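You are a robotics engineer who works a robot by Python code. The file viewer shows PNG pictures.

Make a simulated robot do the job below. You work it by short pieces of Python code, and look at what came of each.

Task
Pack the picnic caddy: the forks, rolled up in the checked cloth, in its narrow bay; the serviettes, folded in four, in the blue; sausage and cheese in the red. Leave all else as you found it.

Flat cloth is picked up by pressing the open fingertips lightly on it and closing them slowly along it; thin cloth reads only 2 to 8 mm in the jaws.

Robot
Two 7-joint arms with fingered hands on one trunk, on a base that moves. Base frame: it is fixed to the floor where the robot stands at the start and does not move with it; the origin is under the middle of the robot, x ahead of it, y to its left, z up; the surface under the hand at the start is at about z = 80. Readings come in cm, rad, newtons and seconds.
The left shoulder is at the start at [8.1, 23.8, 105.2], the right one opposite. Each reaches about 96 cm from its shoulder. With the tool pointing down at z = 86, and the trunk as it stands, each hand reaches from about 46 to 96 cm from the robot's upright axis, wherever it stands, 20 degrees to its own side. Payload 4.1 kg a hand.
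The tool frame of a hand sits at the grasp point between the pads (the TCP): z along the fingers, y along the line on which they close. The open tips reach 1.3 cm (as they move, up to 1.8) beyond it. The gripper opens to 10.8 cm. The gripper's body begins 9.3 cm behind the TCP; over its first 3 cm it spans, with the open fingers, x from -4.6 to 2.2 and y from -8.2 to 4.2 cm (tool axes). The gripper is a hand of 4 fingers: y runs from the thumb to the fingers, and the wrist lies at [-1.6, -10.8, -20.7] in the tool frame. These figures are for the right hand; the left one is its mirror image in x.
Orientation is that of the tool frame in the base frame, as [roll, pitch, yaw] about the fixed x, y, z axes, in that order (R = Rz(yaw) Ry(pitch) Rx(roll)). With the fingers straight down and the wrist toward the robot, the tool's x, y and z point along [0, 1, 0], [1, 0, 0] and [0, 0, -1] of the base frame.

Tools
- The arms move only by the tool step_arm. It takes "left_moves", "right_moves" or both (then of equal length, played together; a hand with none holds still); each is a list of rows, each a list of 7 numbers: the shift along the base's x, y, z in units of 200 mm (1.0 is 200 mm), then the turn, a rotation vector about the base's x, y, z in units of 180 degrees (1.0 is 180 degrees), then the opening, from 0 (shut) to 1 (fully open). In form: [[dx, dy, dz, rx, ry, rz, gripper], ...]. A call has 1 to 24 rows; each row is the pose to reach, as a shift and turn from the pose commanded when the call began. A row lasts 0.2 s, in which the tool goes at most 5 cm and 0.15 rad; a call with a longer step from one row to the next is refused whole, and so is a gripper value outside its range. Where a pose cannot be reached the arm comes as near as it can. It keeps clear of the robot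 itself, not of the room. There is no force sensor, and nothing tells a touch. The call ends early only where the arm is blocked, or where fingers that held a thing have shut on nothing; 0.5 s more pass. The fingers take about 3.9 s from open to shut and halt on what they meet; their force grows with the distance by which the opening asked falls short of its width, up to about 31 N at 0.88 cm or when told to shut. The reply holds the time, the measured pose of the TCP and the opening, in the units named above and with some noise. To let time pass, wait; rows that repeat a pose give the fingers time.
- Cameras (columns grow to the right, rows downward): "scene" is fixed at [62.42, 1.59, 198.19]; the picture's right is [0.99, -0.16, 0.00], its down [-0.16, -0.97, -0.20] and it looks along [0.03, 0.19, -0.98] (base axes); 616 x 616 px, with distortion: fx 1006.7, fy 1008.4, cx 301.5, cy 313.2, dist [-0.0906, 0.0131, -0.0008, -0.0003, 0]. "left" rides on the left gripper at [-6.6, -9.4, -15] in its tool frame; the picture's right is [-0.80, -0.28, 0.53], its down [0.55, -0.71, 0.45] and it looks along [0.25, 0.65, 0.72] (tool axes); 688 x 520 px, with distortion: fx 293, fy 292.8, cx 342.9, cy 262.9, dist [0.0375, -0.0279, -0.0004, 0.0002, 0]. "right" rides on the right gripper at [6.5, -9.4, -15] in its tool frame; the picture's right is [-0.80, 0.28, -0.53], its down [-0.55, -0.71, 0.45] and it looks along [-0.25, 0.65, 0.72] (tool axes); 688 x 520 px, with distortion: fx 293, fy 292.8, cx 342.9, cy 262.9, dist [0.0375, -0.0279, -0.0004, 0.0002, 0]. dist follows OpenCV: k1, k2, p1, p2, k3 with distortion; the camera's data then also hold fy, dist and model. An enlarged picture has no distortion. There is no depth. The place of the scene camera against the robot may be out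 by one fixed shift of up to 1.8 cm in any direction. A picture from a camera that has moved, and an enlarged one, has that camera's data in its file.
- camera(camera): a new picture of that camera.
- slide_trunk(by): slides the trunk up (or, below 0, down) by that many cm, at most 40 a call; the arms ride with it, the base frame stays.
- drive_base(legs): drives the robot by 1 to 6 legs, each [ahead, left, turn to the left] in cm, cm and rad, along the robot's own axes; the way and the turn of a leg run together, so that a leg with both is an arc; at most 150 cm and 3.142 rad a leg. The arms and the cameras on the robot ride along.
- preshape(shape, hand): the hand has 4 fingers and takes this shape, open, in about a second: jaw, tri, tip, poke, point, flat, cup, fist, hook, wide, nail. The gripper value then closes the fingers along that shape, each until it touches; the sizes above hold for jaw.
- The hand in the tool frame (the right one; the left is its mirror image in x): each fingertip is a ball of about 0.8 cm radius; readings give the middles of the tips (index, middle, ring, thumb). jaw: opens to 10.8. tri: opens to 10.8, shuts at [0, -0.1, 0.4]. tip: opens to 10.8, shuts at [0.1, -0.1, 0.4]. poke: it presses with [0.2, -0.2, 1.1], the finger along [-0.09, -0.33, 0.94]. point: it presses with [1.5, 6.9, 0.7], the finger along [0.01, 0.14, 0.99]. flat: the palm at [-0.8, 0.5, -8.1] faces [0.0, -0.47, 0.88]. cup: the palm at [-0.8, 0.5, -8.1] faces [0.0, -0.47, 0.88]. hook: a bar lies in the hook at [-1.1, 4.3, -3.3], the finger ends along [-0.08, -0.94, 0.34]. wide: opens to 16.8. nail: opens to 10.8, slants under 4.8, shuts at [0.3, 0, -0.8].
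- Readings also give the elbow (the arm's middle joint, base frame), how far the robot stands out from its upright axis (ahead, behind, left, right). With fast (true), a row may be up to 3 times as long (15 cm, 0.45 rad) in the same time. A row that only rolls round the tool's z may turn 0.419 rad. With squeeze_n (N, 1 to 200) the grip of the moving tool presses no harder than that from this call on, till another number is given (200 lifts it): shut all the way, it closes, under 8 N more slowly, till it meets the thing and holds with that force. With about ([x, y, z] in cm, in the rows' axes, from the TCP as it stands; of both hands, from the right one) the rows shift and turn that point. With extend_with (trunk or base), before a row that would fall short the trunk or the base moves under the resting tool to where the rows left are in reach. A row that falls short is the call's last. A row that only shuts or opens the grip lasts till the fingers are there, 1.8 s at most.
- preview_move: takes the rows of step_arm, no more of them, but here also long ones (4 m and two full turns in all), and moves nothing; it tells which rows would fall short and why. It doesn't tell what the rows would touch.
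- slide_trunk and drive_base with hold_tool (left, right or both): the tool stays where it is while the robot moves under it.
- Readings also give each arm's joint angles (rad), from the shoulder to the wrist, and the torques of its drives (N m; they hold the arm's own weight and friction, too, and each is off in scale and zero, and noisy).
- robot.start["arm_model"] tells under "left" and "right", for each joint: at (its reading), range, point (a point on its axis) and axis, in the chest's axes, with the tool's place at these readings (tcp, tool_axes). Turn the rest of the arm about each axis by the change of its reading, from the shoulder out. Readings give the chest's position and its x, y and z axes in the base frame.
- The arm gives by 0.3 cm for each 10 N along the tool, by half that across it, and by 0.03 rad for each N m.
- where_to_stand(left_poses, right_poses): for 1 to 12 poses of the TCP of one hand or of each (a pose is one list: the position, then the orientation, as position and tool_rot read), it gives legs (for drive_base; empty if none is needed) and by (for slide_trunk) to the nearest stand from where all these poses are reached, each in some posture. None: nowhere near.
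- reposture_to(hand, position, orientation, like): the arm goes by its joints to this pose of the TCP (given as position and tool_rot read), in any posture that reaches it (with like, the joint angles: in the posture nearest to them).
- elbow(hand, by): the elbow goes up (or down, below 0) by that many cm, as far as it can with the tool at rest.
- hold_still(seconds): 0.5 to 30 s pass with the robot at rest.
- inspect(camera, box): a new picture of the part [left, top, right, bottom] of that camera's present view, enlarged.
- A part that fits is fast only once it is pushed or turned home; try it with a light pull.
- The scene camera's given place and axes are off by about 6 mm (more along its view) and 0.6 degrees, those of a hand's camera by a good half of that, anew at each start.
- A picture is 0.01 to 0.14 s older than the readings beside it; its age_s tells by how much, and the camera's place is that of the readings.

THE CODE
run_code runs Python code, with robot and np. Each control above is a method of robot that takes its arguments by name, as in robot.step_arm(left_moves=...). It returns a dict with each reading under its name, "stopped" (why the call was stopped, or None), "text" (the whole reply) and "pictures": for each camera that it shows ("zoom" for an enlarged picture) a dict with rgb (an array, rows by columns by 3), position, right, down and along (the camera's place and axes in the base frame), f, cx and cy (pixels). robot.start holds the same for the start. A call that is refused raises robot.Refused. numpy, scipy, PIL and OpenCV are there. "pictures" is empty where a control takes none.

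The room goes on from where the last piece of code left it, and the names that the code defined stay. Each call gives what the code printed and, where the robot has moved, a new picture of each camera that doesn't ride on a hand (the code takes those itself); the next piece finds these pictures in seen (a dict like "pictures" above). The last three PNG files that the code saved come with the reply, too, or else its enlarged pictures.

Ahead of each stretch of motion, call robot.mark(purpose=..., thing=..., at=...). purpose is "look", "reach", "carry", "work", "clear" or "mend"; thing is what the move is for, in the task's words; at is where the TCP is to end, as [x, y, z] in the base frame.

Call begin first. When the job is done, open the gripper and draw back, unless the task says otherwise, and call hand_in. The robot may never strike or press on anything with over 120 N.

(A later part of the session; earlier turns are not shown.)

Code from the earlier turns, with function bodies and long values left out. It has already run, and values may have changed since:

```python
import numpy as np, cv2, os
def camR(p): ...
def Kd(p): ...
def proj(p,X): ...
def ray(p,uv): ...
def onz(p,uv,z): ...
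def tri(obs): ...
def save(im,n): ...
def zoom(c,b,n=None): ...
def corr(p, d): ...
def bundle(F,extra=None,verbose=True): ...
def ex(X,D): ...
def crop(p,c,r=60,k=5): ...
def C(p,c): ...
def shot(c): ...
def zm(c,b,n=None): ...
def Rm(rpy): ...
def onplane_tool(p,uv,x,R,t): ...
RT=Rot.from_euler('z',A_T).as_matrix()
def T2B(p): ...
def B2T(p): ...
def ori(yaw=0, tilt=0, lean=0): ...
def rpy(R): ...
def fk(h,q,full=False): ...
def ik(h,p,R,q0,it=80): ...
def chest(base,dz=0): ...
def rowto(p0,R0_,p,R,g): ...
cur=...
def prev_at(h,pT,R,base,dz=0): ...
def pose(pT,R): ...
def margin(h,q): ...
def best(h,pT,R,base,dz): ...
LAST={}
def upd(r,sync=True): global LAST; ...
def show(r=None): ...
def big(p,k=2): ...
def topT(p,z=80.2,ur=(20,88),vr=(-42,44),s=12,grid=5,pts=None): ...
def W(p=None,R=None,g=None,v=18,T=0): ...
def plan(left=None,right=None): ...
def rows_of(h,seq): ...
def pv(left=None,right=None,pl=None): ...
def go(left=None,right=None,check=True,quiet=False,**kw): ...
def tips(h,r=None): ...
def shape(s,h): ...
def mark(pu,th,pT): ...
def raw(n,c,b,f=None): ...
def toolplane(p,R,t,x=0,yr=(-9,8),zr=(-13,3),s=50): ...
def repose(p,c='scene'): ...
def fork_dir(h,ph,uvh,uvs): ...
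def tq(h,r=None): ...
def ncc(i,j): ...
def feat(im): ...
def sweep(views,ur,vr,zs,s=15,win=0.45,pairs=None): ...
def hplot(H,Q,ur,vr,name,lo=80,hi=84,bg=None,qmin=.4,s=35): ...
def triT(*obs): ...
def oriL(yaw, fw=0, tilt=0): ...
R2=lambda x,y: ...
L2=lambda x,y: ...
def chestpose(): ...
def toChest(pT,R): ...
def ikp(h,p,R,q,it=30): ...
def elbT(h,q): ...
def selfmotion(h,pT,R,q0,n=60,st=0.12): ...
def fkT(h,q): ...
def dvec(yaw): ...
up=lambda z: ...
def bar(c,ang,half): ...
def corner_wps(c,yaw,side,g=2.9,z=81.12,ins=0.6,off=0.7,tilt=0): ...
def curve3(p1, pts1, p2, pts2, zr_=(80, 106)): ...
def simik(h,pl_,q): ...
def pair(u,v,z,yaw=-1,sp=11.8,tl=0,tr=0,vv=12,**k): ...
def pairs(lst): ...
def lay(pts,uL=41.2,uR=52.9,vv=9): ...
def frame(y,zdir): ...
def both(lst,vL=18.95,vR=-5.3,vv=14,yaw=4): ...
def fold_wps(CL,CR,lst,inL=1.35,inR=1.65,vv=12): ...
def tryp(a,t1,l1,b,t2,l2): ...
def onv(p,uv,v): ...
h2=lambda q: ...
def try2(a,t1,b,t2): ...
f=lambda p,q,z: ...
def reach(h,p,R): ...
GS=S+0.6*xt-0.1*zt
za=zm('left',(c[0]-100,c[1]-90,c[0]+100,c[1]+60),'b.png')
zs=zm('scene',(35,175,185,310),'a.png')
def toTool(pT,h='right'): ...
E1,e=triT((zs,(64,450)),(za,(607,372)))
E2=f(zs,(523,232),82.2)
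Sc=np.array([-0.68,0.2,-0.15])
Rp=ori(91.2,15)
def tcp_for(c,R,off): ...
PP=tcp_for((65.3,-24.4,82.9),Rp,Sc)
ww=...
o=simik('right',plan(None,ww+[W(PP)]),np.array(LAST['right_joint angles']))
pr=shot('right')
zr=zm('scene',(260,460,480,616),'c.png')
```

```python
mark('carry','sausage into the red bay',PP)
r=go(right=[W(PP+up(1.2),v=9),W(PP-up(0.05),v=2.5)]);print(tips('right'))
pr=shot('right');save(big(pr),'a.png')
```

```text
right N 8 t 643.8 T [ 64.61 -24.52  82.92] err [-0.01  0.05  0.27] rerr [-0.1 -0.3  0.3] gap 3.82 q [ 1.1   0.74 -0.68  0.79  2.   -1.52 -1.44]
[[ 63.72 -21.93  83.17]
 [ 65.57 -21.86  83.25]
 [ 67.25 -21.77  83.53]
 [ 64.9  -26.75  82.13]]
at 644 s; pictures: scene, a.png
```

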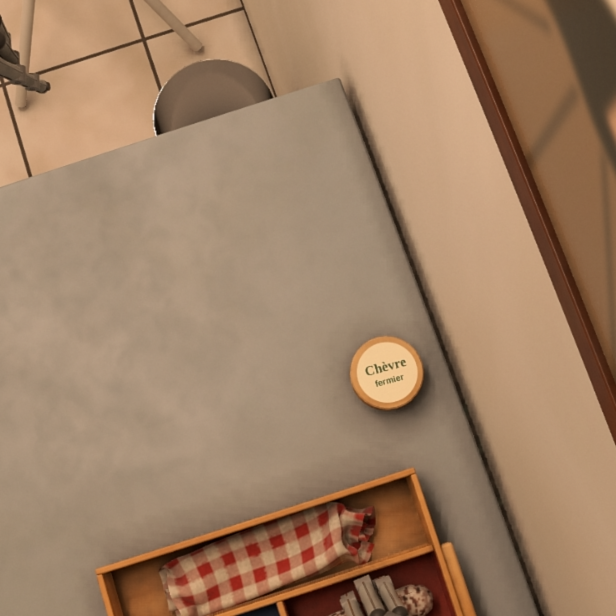

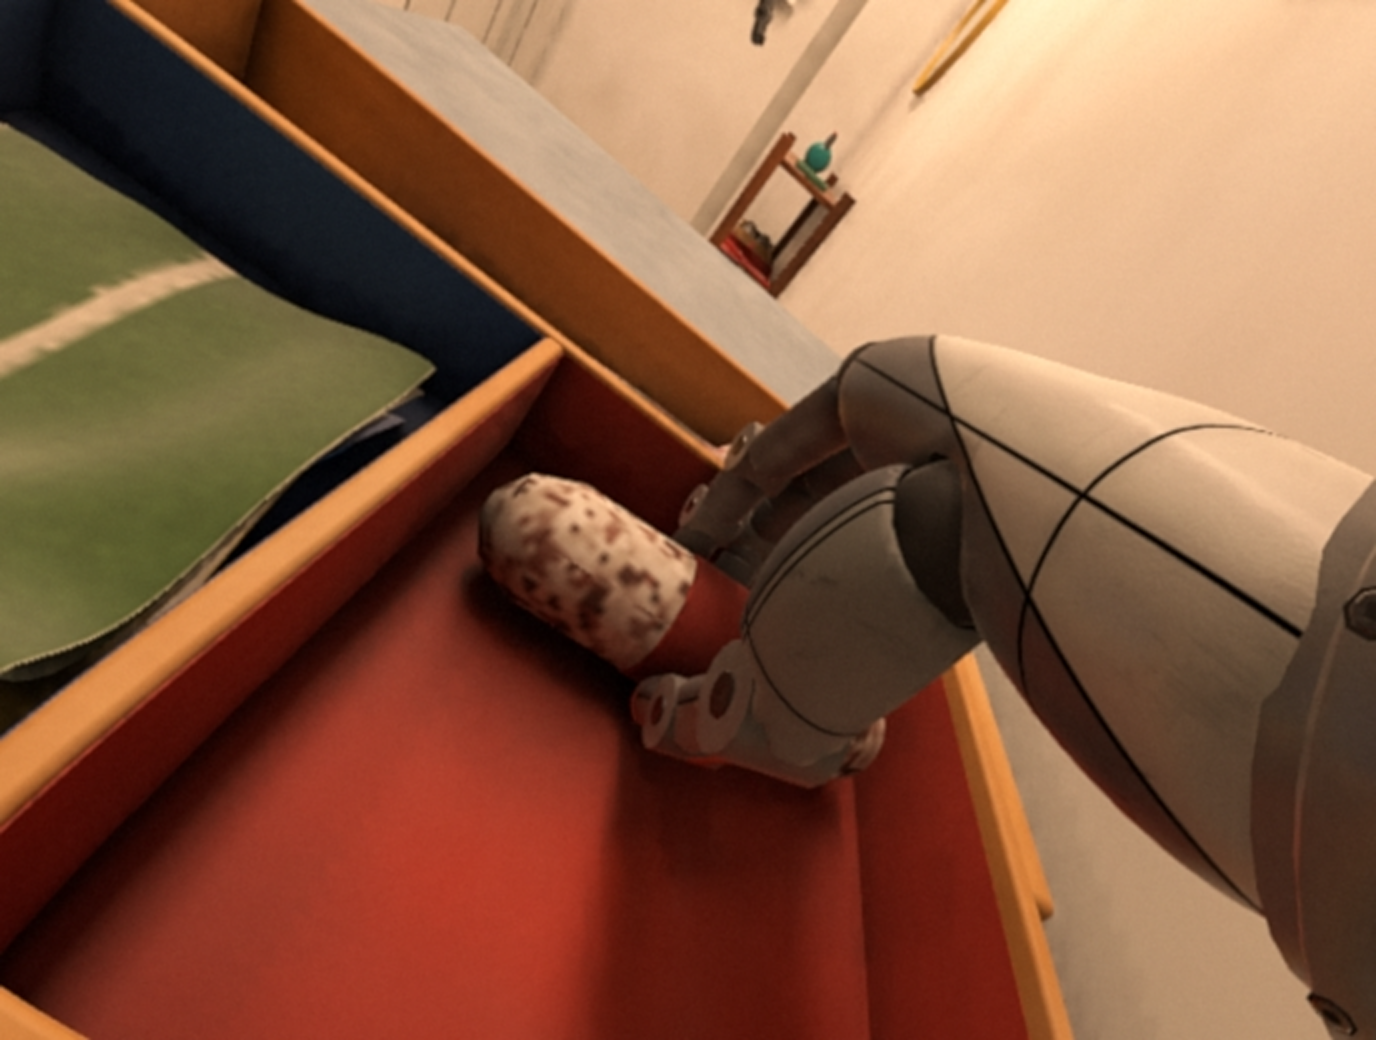

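```python
Kc=np.array([76.2,1.4,81.35]);Rk=ori(3,2);offK=np.array([-0.75,0,0.35])
GK=tcp_for(Kc,Rk,offK);print(GK)
p0=B2T(cur['right'][0])+up(0.27)
w0=[W(p0,None,3.7,T=.3),W(p0+np.array([0,-.15,0.05]),None,5.3,T=.9)]
w1=[W(p0+np.array([0,-.2,7]),ori(91,12),5.6,v=9),W((68,-17,94),ori(58,-2),7.5),W((73.5,-4,92),ori(20,-1),9.4),W(GK+np.array([-.6,0,6.5]),Rk,9.9,v=12)]
print(pv(right=w0+w1+[W(GK)])[2][:300])
o=simik('right',plan(None,w0+w1+[W(GK)]),np.array(LAST['right_joint angles']));print(o[::4],o[-1],o[:,5].max())
```

```text
[76.15  2.15 81.7 ]
every row is in reach
right fingertips at the last pose, as now bent (base frame): [[77.0, 16.3, 81.3], [77.5, 14.5, 81.3], [77.9, 12.9, 81.6], [72.4, 14.2, 81.3]]
[[ 1.12  0.72 -0.68  0.73  1.99 -1.54 -1.46]
 [ 1.12  0.72 -0.68  0.74  1.99 -1.54 -1.45]
 [ 1.13  0.75 -0.69  0.8   2.   -1.54 -1.4 ]
 [ 1.19  0.84 -0.73  1.    1.96 -1.48 -1.13]
 [ 1.27  0.85 -0.94  1.3   1.64 -1.19 -0.38]
 [ 1.33  0.71 -1.08  1.31  1.29 -1.07  0.28]
 [ 1.39  0.45 -1.2   1.13  0.94 -1.11  0.89]
 [ 1.32  0.29 -1.27  0.9   0.81 -0.99  1.03]] [ 1.32  0.29 -1.27  0.9   0.81 -0.99  1.03] -0.9880876476061361
at 644 s; pictures: scene
```

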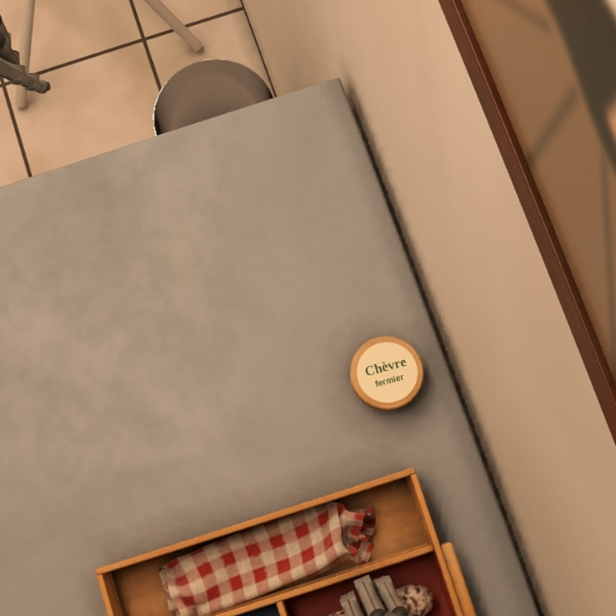

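```python
mark('clear','sausage',w1[0]['p'])
r=go(right=w0,quiet=True)
mark('reach','cheese',GK)
r=go(right=w1);print(tips('right'))
pr=shot('right');save(big(pr),'a.png');zr=zm('scene',(260,460,480,616),'c.png');zk=zm('scene',(310,290,470,450),'b.png')
```

```text
right N 20 t 650.8 T [75.52  2.25 88.13] err [-0.03  0.1  -0.07] rerr [-0.2 -0.1  0.2] gap 9.94 q [ 1.38  0.38 -1.22  1.07  0.83 -1.12  1.04]
[[81.19  3.47 87.95]
 [81.23  1.73 87.92]
 [81.44 -0.06 88.29]
 [69.94  1.26 87.63]]
at 651 s; pictures: scene, a.png, c.png, b.png
```

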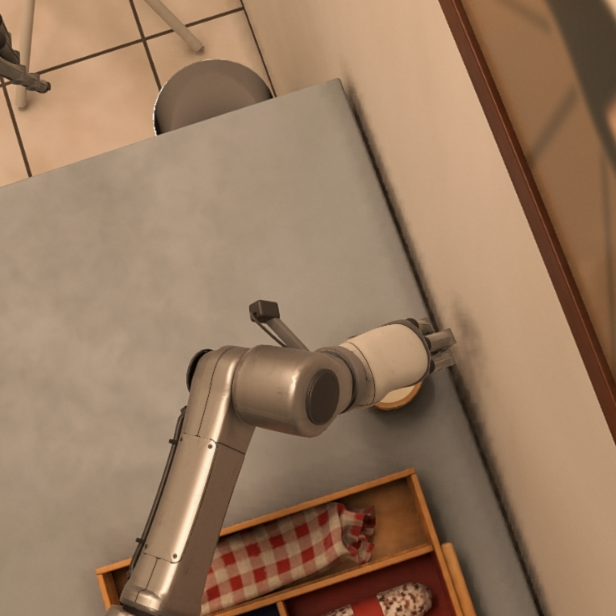

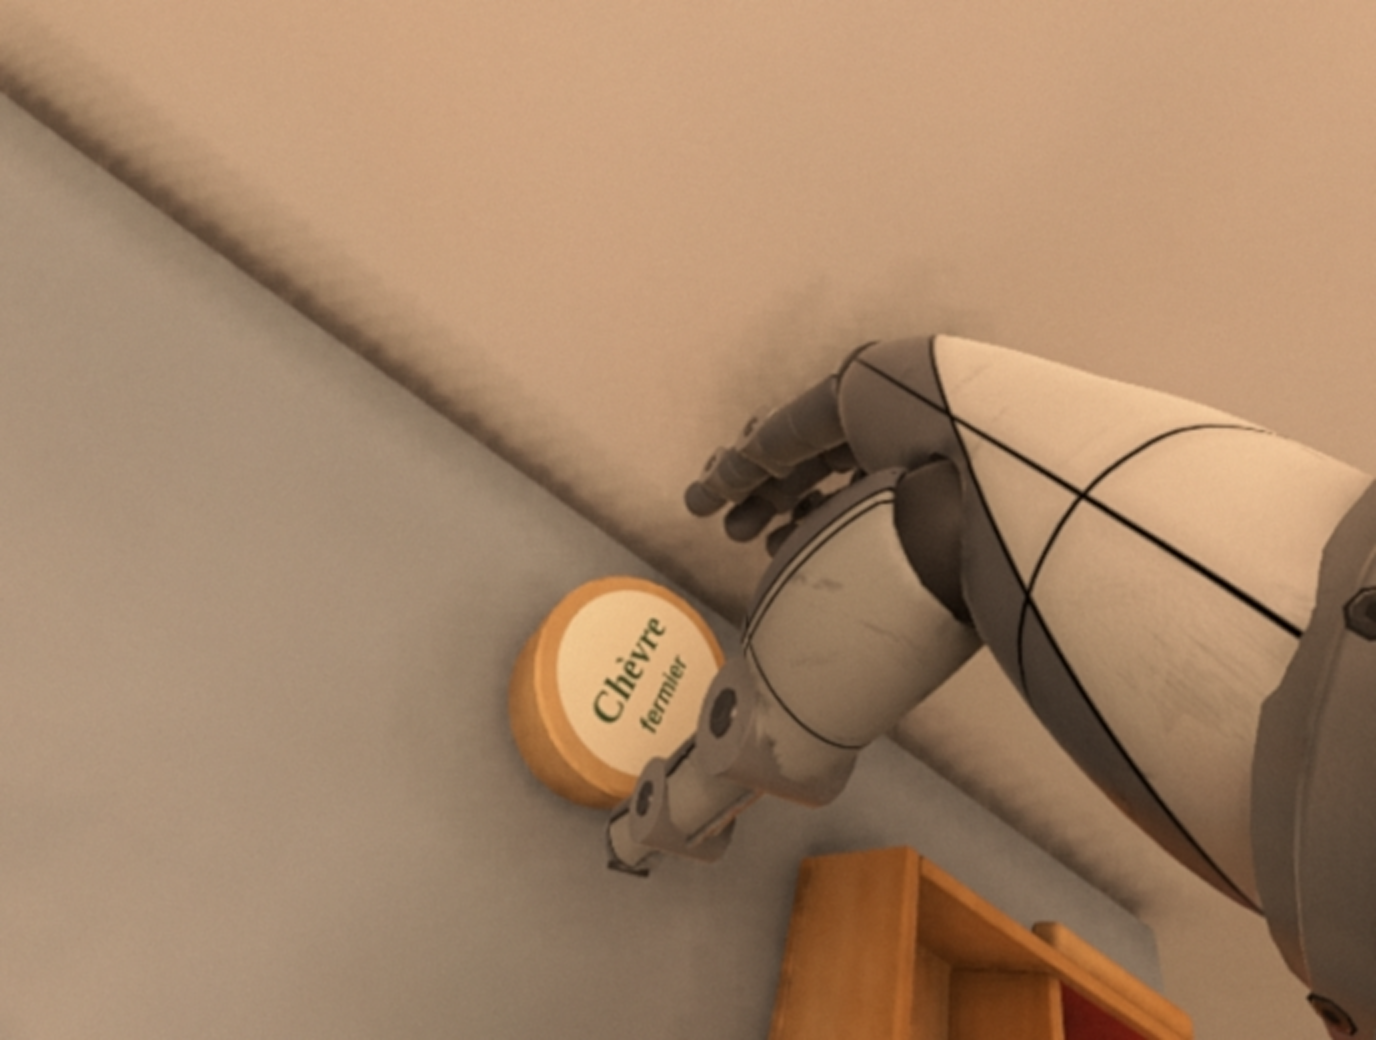

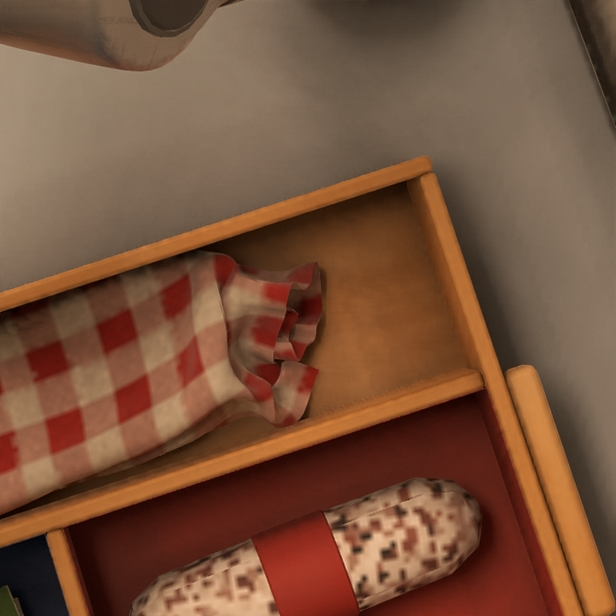

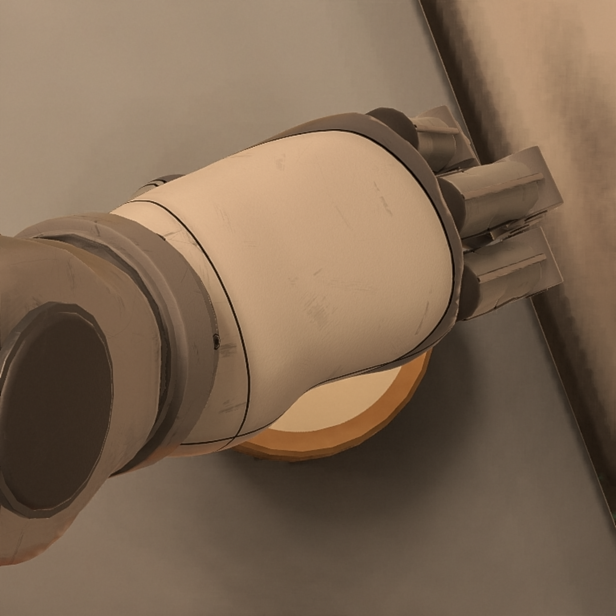

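```python
print('PIP',f(zk,(551,176),92.3),f(zk,(552,255),92.8))
print('sausage',f(zr,(480,515),83.2),f(zr,(430,478),83.2),f(zr,(165,575),83.2),f(zr,(359,612),83.2),f(zr,(455,570),83.2))
pts=np.array([f(pr,h2(q),83.6)[:2] for q in [(535,680),(545,620),(580,587),(625,576),(670,590),(705,622),(548,740),(580,778),(615,797)]])
A_=np.c_[2*pts,np.ones(len(pts))];s_=np.linalg.lstsq(A_,(pts**2).sum(1),rcond=None)[0];print('cheese',s_[:2],np.sqrt(s_[2]+s_[:2]@s_[:2]))
print('table edge',f(pr,h2((0,93)),80.05),f(pr,h2((500,455)),80.05),f(pr,h2((735,622)),80.05))
```

```text
PIP [83.18  1.88 92.3 ] [82.32 -0.26 92.8 ]
sausage [ 72.56 -23.95  83.2 ] [ 71.16 -21.96  83.2 ] [ 59.88 -22.05  83.2 ] [ 66.71 -25.89  83.2 ] [ 70.88 -25.62  83.2 ]
cheese [76.25  1.34] 4.280490183655976
table edge [83.67 35.5  80.05] [83.95 11.19 80.05] [84.19 -3.44 80.05]
at 651 s; pictures: none, as the robot has not moved
```

```python
Rk=ori(2,3.5);Kc=np.array([76.22,1.35,81.45]);GK=tcp_for(Kc,Rk,offK)-np.array([.08,0,0]);print(GK)
mark('reach','cheese',GK)
r=go(right=[W(GK+up(3.6),Rk,9.8,v=7),W(GK,v=5),W(None,None,7.0,T=1.3),W(None,None,6.8,T=.4)]);print(tips('right'))
pr=shot('right');save(big(pr),'a.png');zk=zm('scene',(310,290,470,450),'b.png')
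```

```text
[76.09  2.1  81.8 ]
right N 16 t 656.1 T [76.06  2.15 81.68] err [-0.03  0.06 -0.12] rerr [-0.3  0.   0. ] gap 7.68 q [ 1.31  0.32 -1.28  0.98  0.75 -1.01  1.1 ]
[[80.47  3.21 81.38]
 [80.91  1.35 81.59]
 [80.71 -0.49 81.93]
 [71.58  1.5  81.07]]
at 656 s; pictures: scene, a.png, b.png
```

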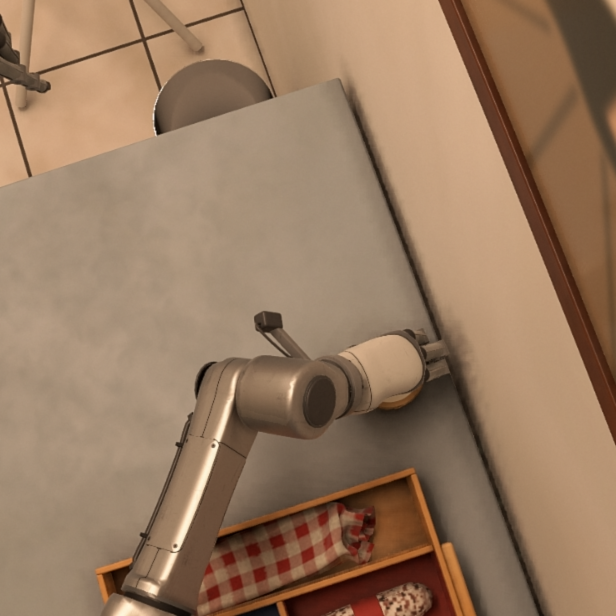

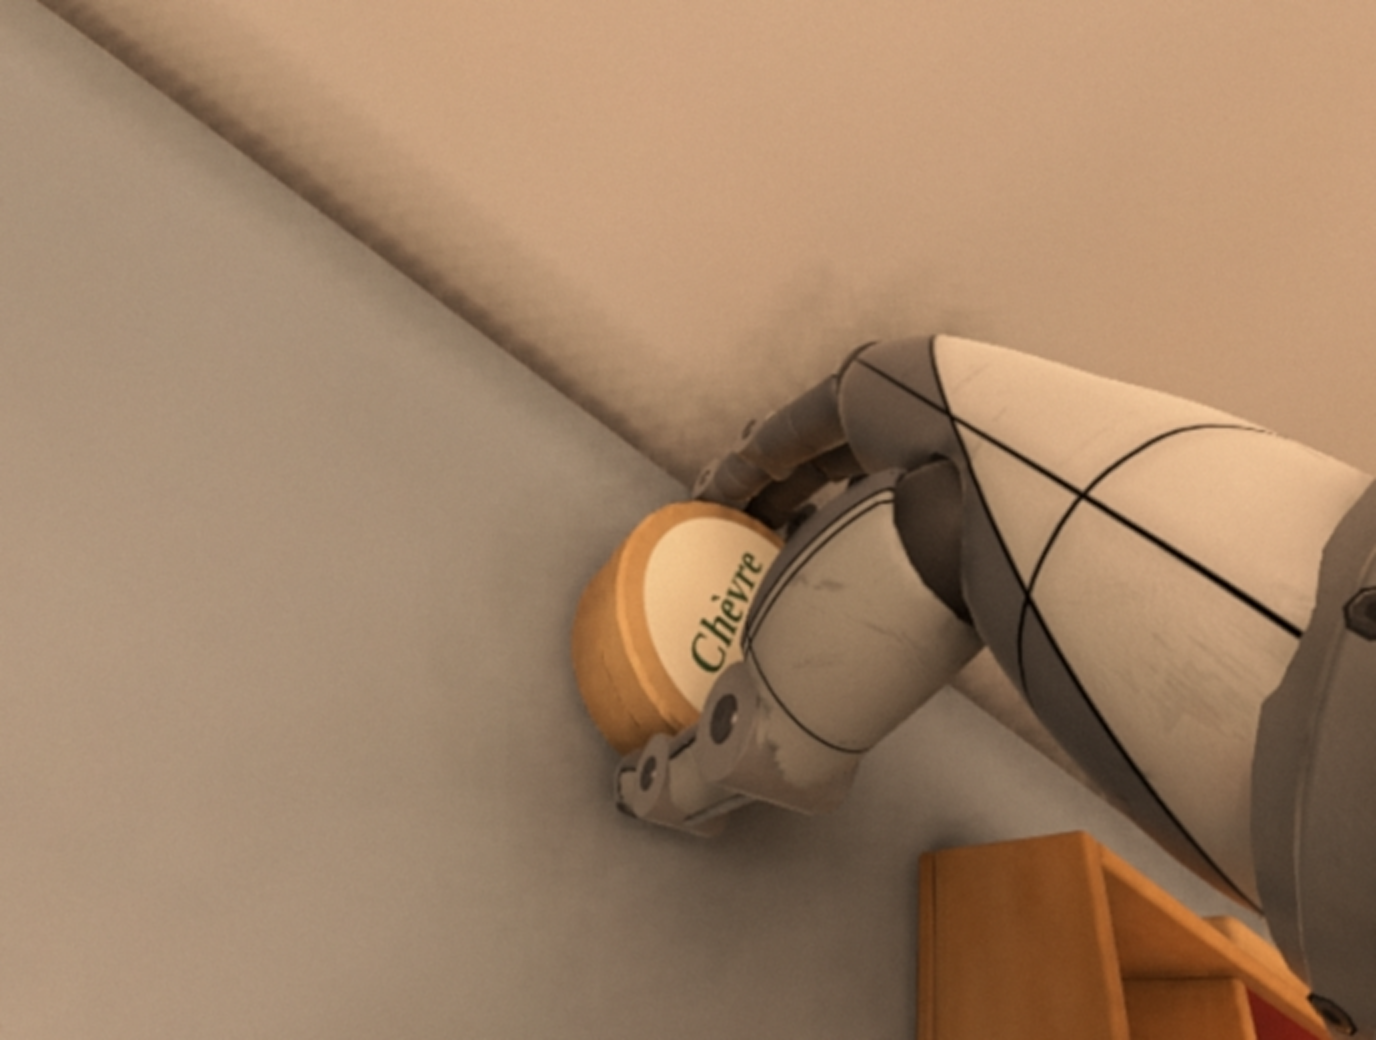

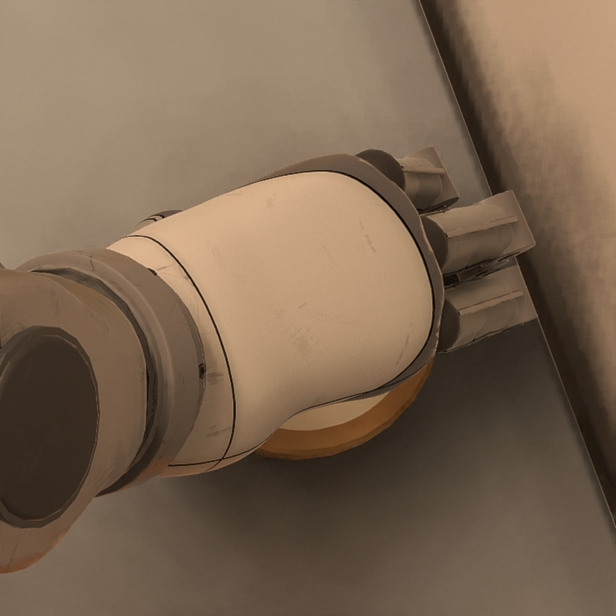

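```python
PK=np.array([64.9,-30.45,82.65]);Rk2=ori(0,3.5)
ww=[W(GK+np.array([-1,-.5,5]),None,v=11),W((72,-8,92),v=18),W((66.5,-25,92.5),Rk2,v=18),W(PK+up(7),Rk2,v=12)]
print(pv(right=ww+[W(PK)])[2][:300])
o=simik('right',plan(None,ww+[W(PK)]),np.array(LAST['right_joint angles']));print(o[-1],o[:,5].max())
assert o[:,5].max()<-0.3
mark('carry','cheese into the red bay',PK)
r=go(right=ww);print(tips('right'))
pr=shot('right');save(big(pr),'a.png');zr=zm('scene',(260,460,480,616),'c.png')
```

```text
every row is in reach
right fingertips at the last pose, as now bent (base frame): [[73.3, -17.5, 82.3], [74.0, -19.3, 82.4], [74.0, -21.0, 82.8], [64.7, -20.4, 82.0]]
[ 0.95  1.1  -1.11  1.7   0.76 -0.95  1.03] -0.9462282553993244
right N 15 t 660.3 T [ 64.83 -30.46  89.55] err [-0.07 -0.01 -0.1 ] rerr [-0.3  0.2 -0.1] gap 7.54 q [ 1.05  1.17 -1.08  1.77  0.89 -1.04  1.  ]
[[ 69.28 -29.57  89.24]
 [ 69.6  -31.47  89.45]
 [ 69.38 -33.28  89.79]
 [ 60.33 -30.95  88.95]]
at 660 s; pictures: scene, a.png, c.png
```

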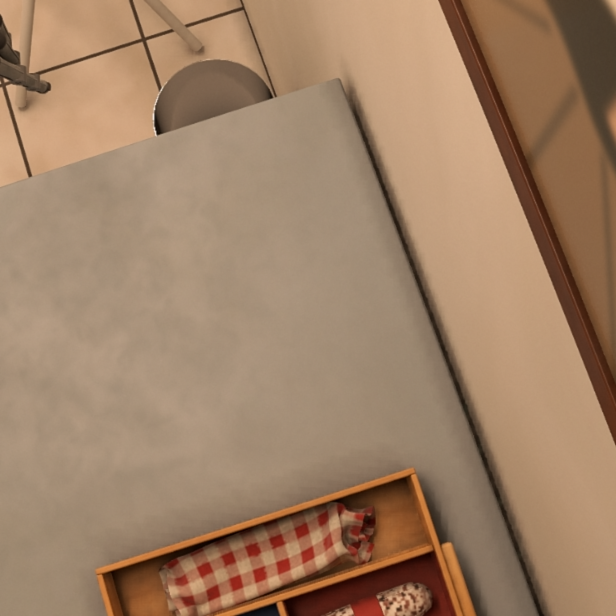

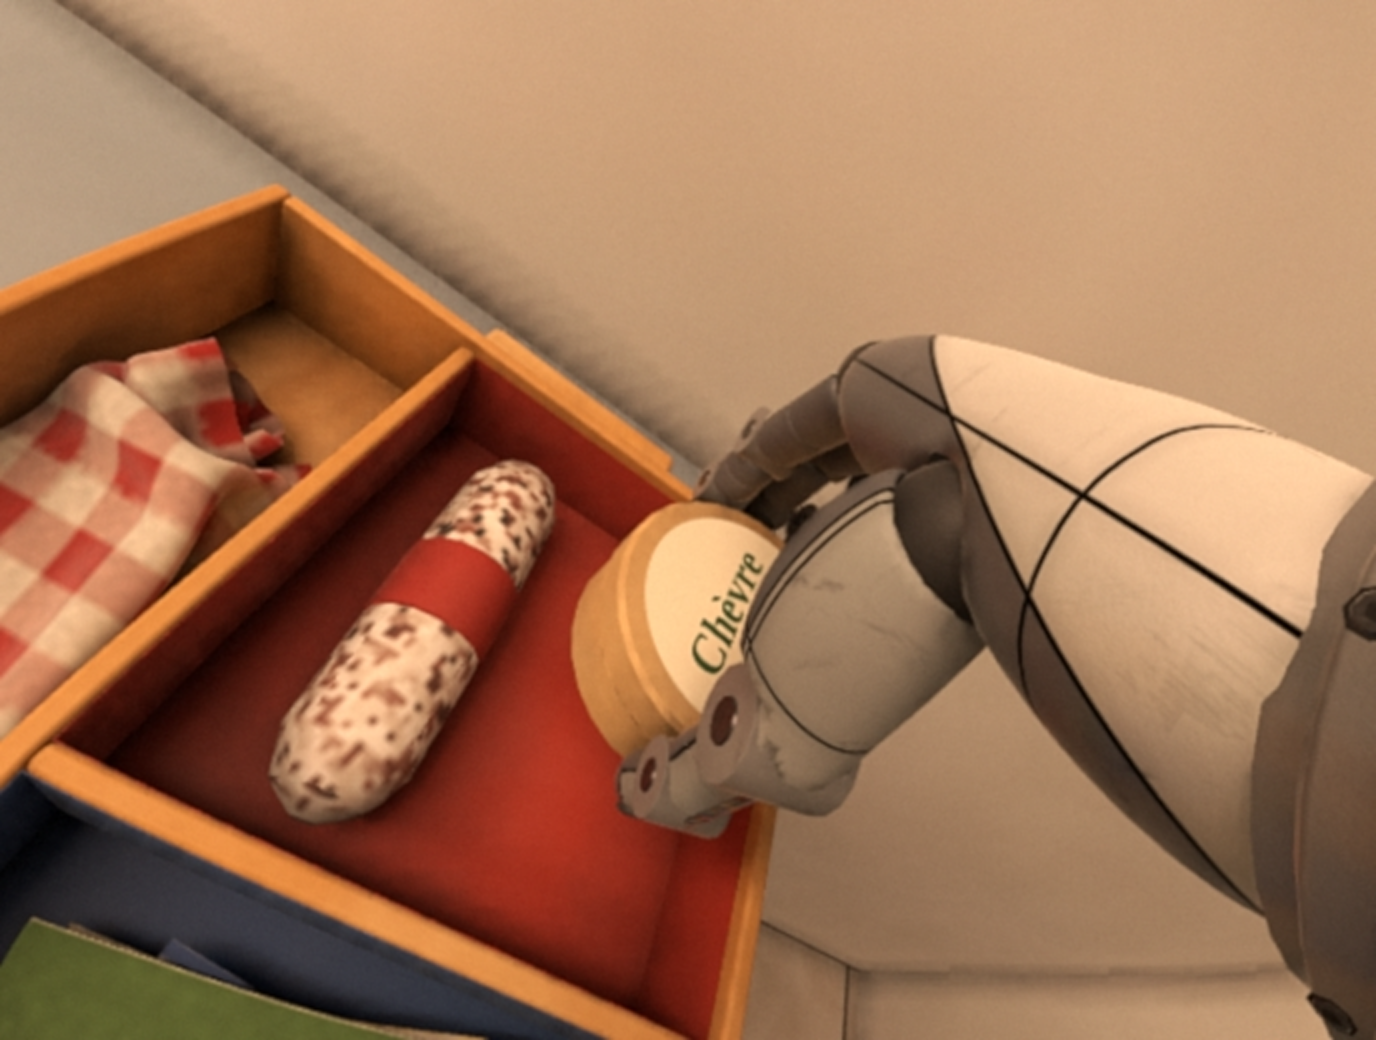

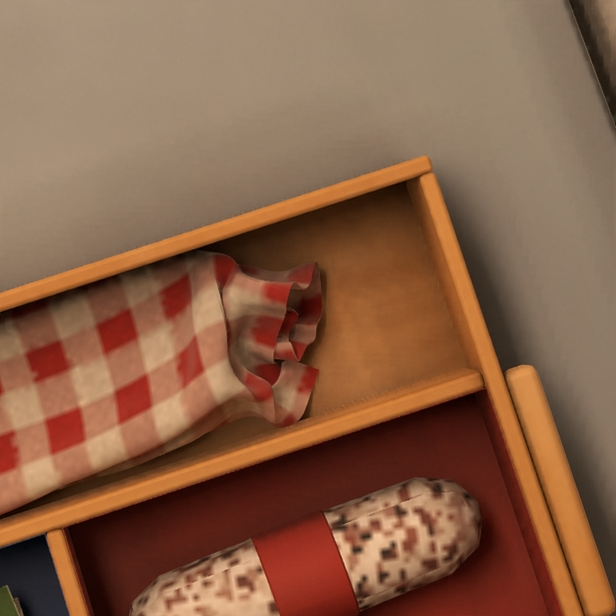

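```python
print('floor edge right',[f(pr,h2(q),81.0) for q in [(678,845),(660,925),(638,1000)]],'rim',[f(pr,h2(q),86.35) for q in [(750,810),(730,925),(708,1030)]])
print('sausage right side',[f(pr,h2(q),82.9) for q in [(517,590),(478,660),(415,765)]])
pts=np.array([f(pr,h2(q),83.6+7.87)[:2] for q in [(617,600),(622,552),(650,515),(690,502),(740,510),(775,532),(630,660),(665,718)]])
A_=np.c_[2*pts,np.ones(len(pts))];s_=np.linalg.lstsq(A_,(pts**2).sum(1),rcond=None)[0];print('cheese',s_[:2],np.sqrt(s_[2]+s_[:2]@s_[:2]))
```

```text
floor edge right [array([ 62.34, -36.95,  81.  ]), array([ 59.54, -37.04,  81.  ]), array([ 57.22, -36.91,  81.  ])] rim [array([ 62.66, -36.36,  86.35]), array([ 59.19, -36.37,  86.35]), array([ 56.62, -36.26,  86.35])]
sausage right side [array([ 67.39, -25.87,  82.9 ]), array([ 64.1 , -25.98,  82.9 ]), array([ 60.16, -25.99,  82.9 ])]
cheese [ 65.25 -31.35] 4.299328275086462
at 660 s; pictures: none, as the robot has not moved
```

```python
PK=np.array([64.85,-30.3,82.72])
mark('carry','cheese into the red bay',PK)
r=go(right=[W(PK+up(5.2),v=6),W(PK+up(1.0),v=8),W(PK,v=2.5)]);print(tips('right'))
pr=shot('right');save(big(pr),'a.png')
```

```text
right N 8 t 662.4 T [ 64.82 -30.26  82.62] err [-0.03  0.04 -0.1 ] rerr [-0.3  0.2 -0.1] gap 7.49 q [ 0.96  1.11 -1.12  1.72  0.76 -0.96  1.05]
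[[ 69.26 -29.37  82.31]
 [ 69.58 -31.27  82.52]
 [ 69.37 -33.07  82.86]
 [ 60.31 -30.74  82.02]]
at 662 s; pictures: scene, a.png
```

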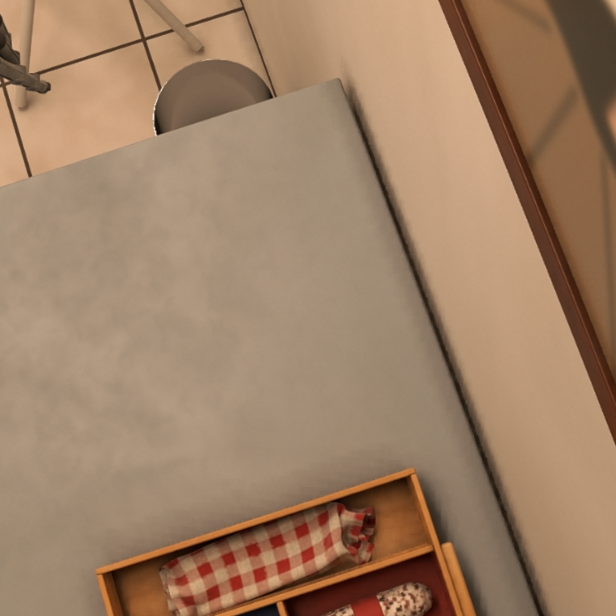

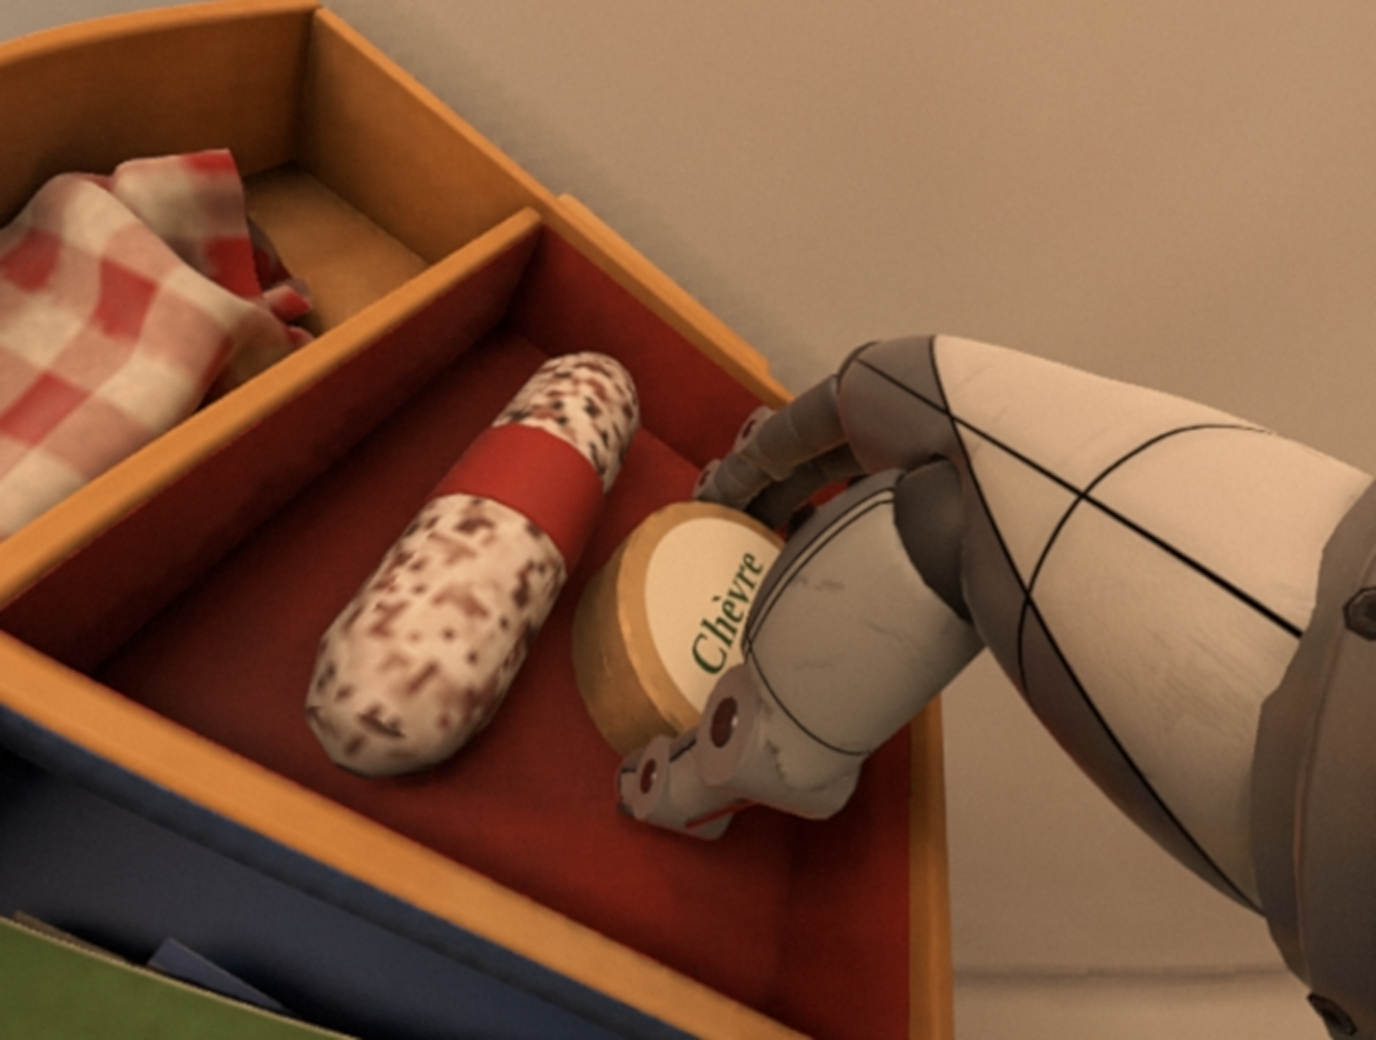

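```python
mark('carry','cheese into the red bay',PK-up(.22))
r=go(right=[W(PK-up(.22),T=.4),W(None,None,9.5,T=1.2)])
mark('clear','cheese',(46,-42,102))
ww=[W(PK+up(8),None,9.7,v=10),W((59,-35,98),ori(6,0),10.6,v=16),W((46,-42,102),ori(15,0),10.8,v=16)]
o=simik('right',plan(None,ww),np.array(LAST['right_joint angles']));print(o[-1],o[:,5].max())
r=go(right=ww)
pr=shot('right');save(big(pr),'a.png');zr=zm('scene',(80,440,480,616),'c.png')
```

```text
right N 9 t 664.9 T [ 64.77 -30.28  82.41] err [-0.08  0.02 -0.09] rerr [-0.3  0.2 -0.1] gap 9.42 q [ 0.95  1.11 -1.12  1.72  0.76 -0.95  1.05]
[ 1.    1.85 -0.94  2.15  1.57 -0.86  0.45] -0.86085007401791
right N 14 t 668.2 T [ 45.95 -42.04 101.94] err [-0.05 -0.04 -0.06] rerr [-0.3 -0.2 -0.2] gap 10.79 q [ 0.99  1.86 -0.92  2.16  1.57 -0.86  0.46]
at 668 s; pictures: scene, a.png, c.png
```

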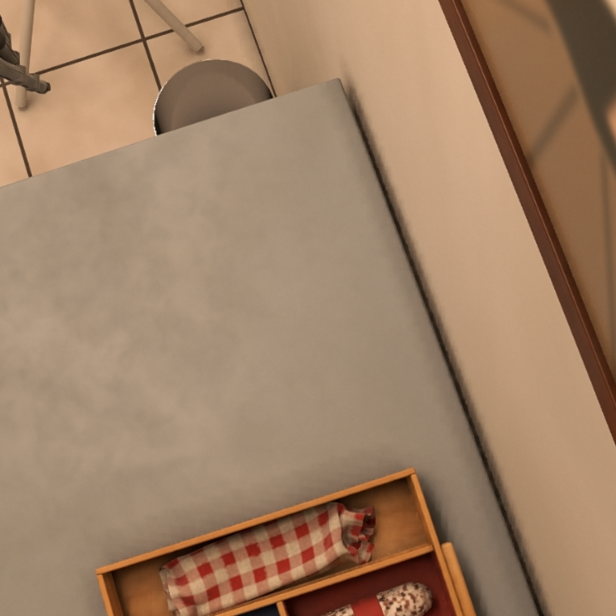

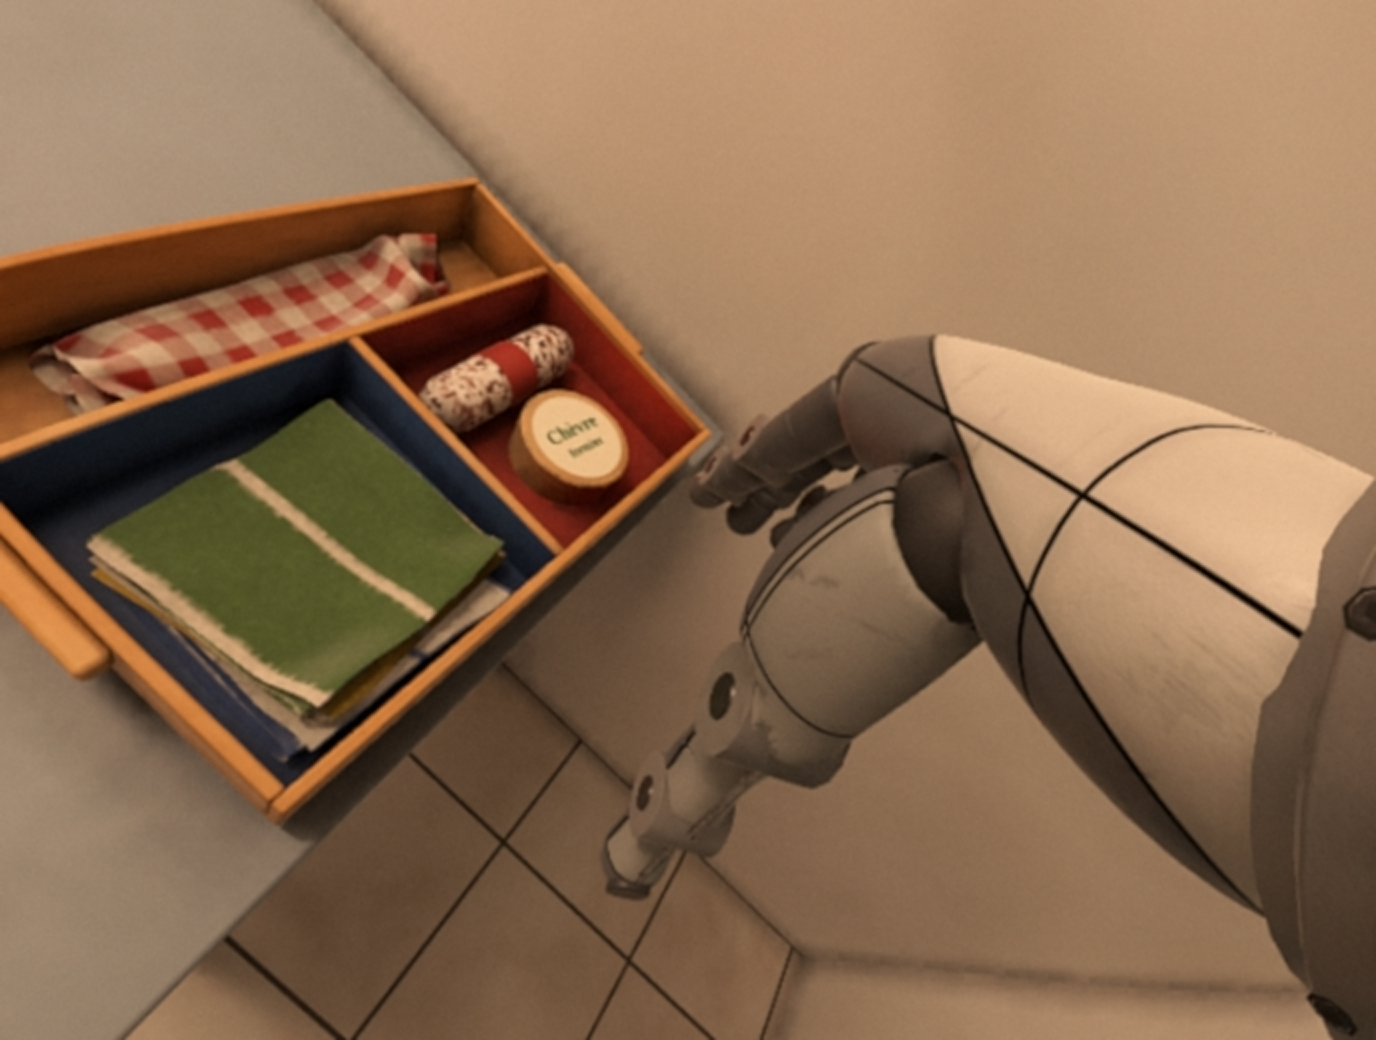

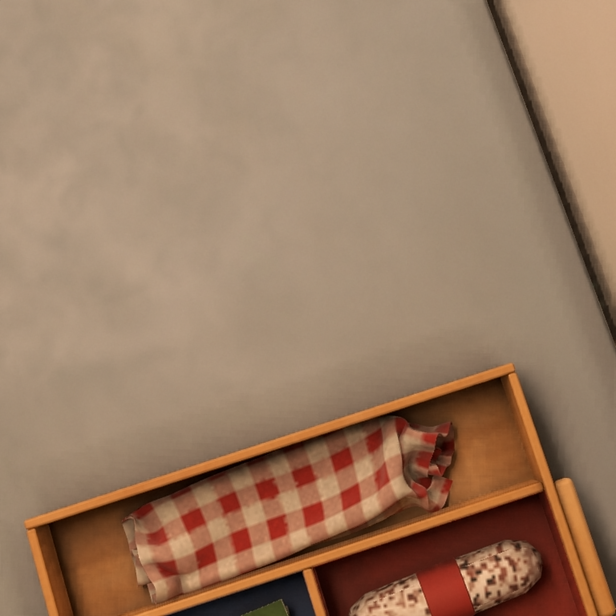

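```python
zm('right',(0,180,300,405),'a.png')
zm('right',(0,80,340,290),'b.png')
pl_=shot('left');save(big(pl_),'c.png');show()
```

```text
t 668.2 stopped None base [-10.26, 1.27, 0.178] chest z 111.57
left T [44.01 42.96 97.99] rot [3.138, 0.003, 1.393] gap 10.6 q [ 1.49  1.83 -1.56  2.29  1.41 -0.73  0.56] elbow [  3.  63. 124.]
right T [ 45.95 -42.04 101.94] rot [3.14, 0.005, 1.998] gap 10.79 q [ 0.99  1.86 -0.92  2.16  1.57 -0.86  0.46] elbow [  3. -57. 124.]
at 668 s; pictures: a.png, b.png, c.png
```

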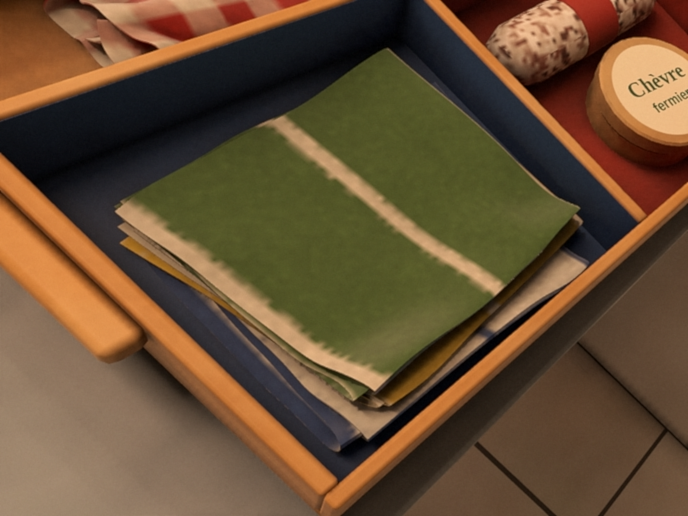

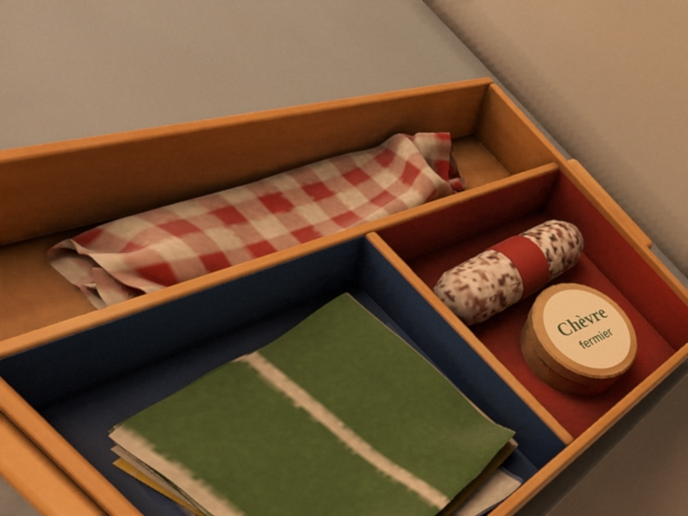

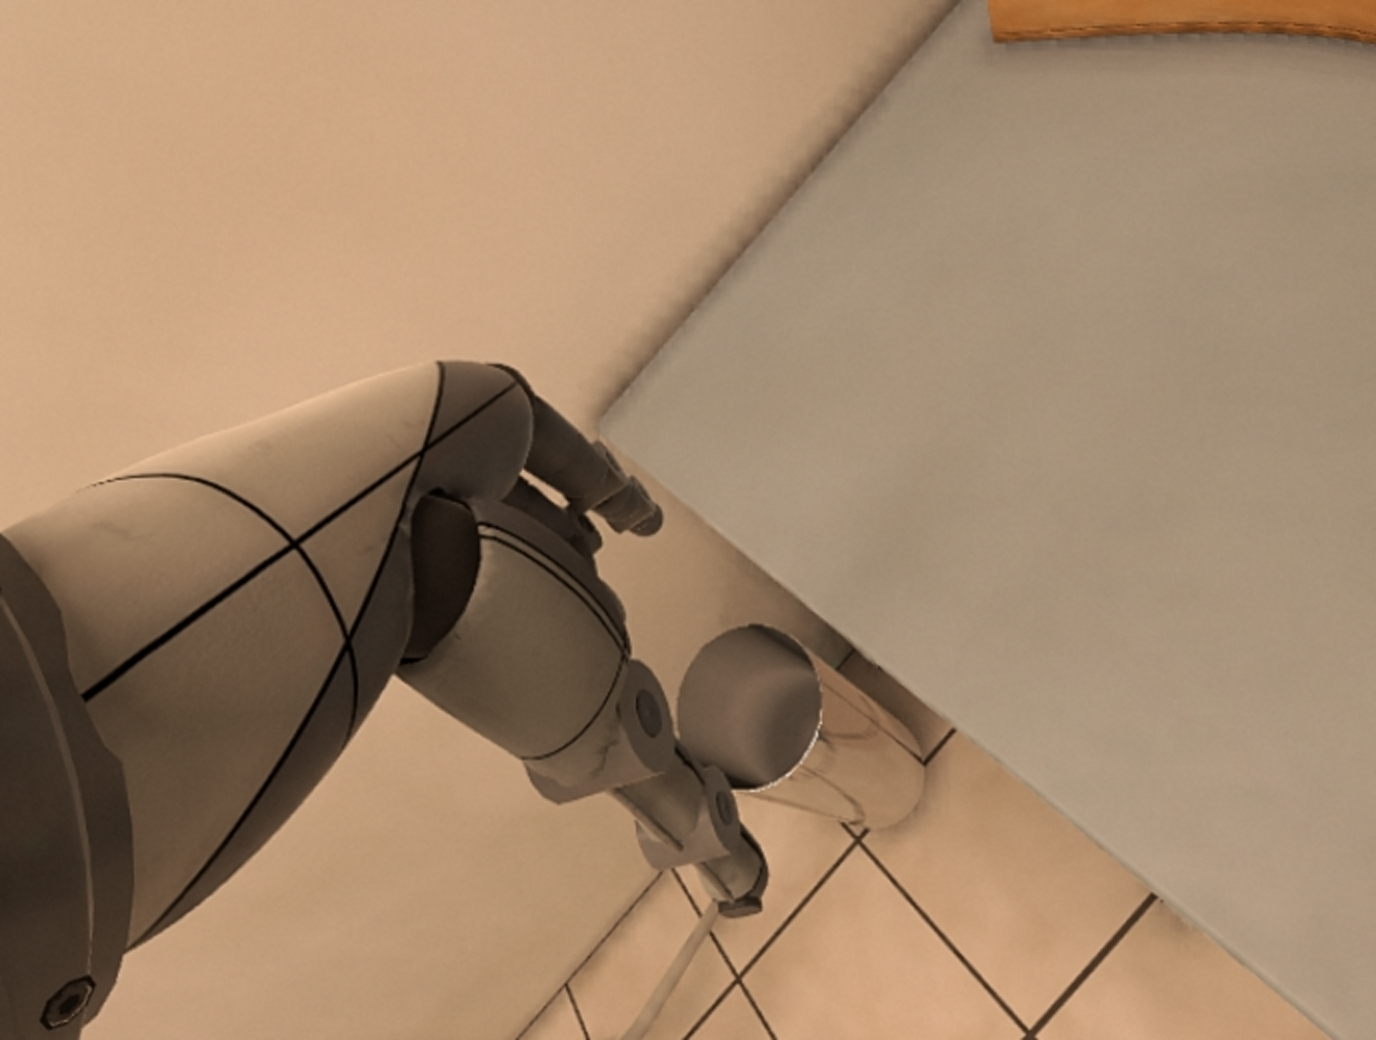

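Request:
hand_in()

```text
Handed in.
```

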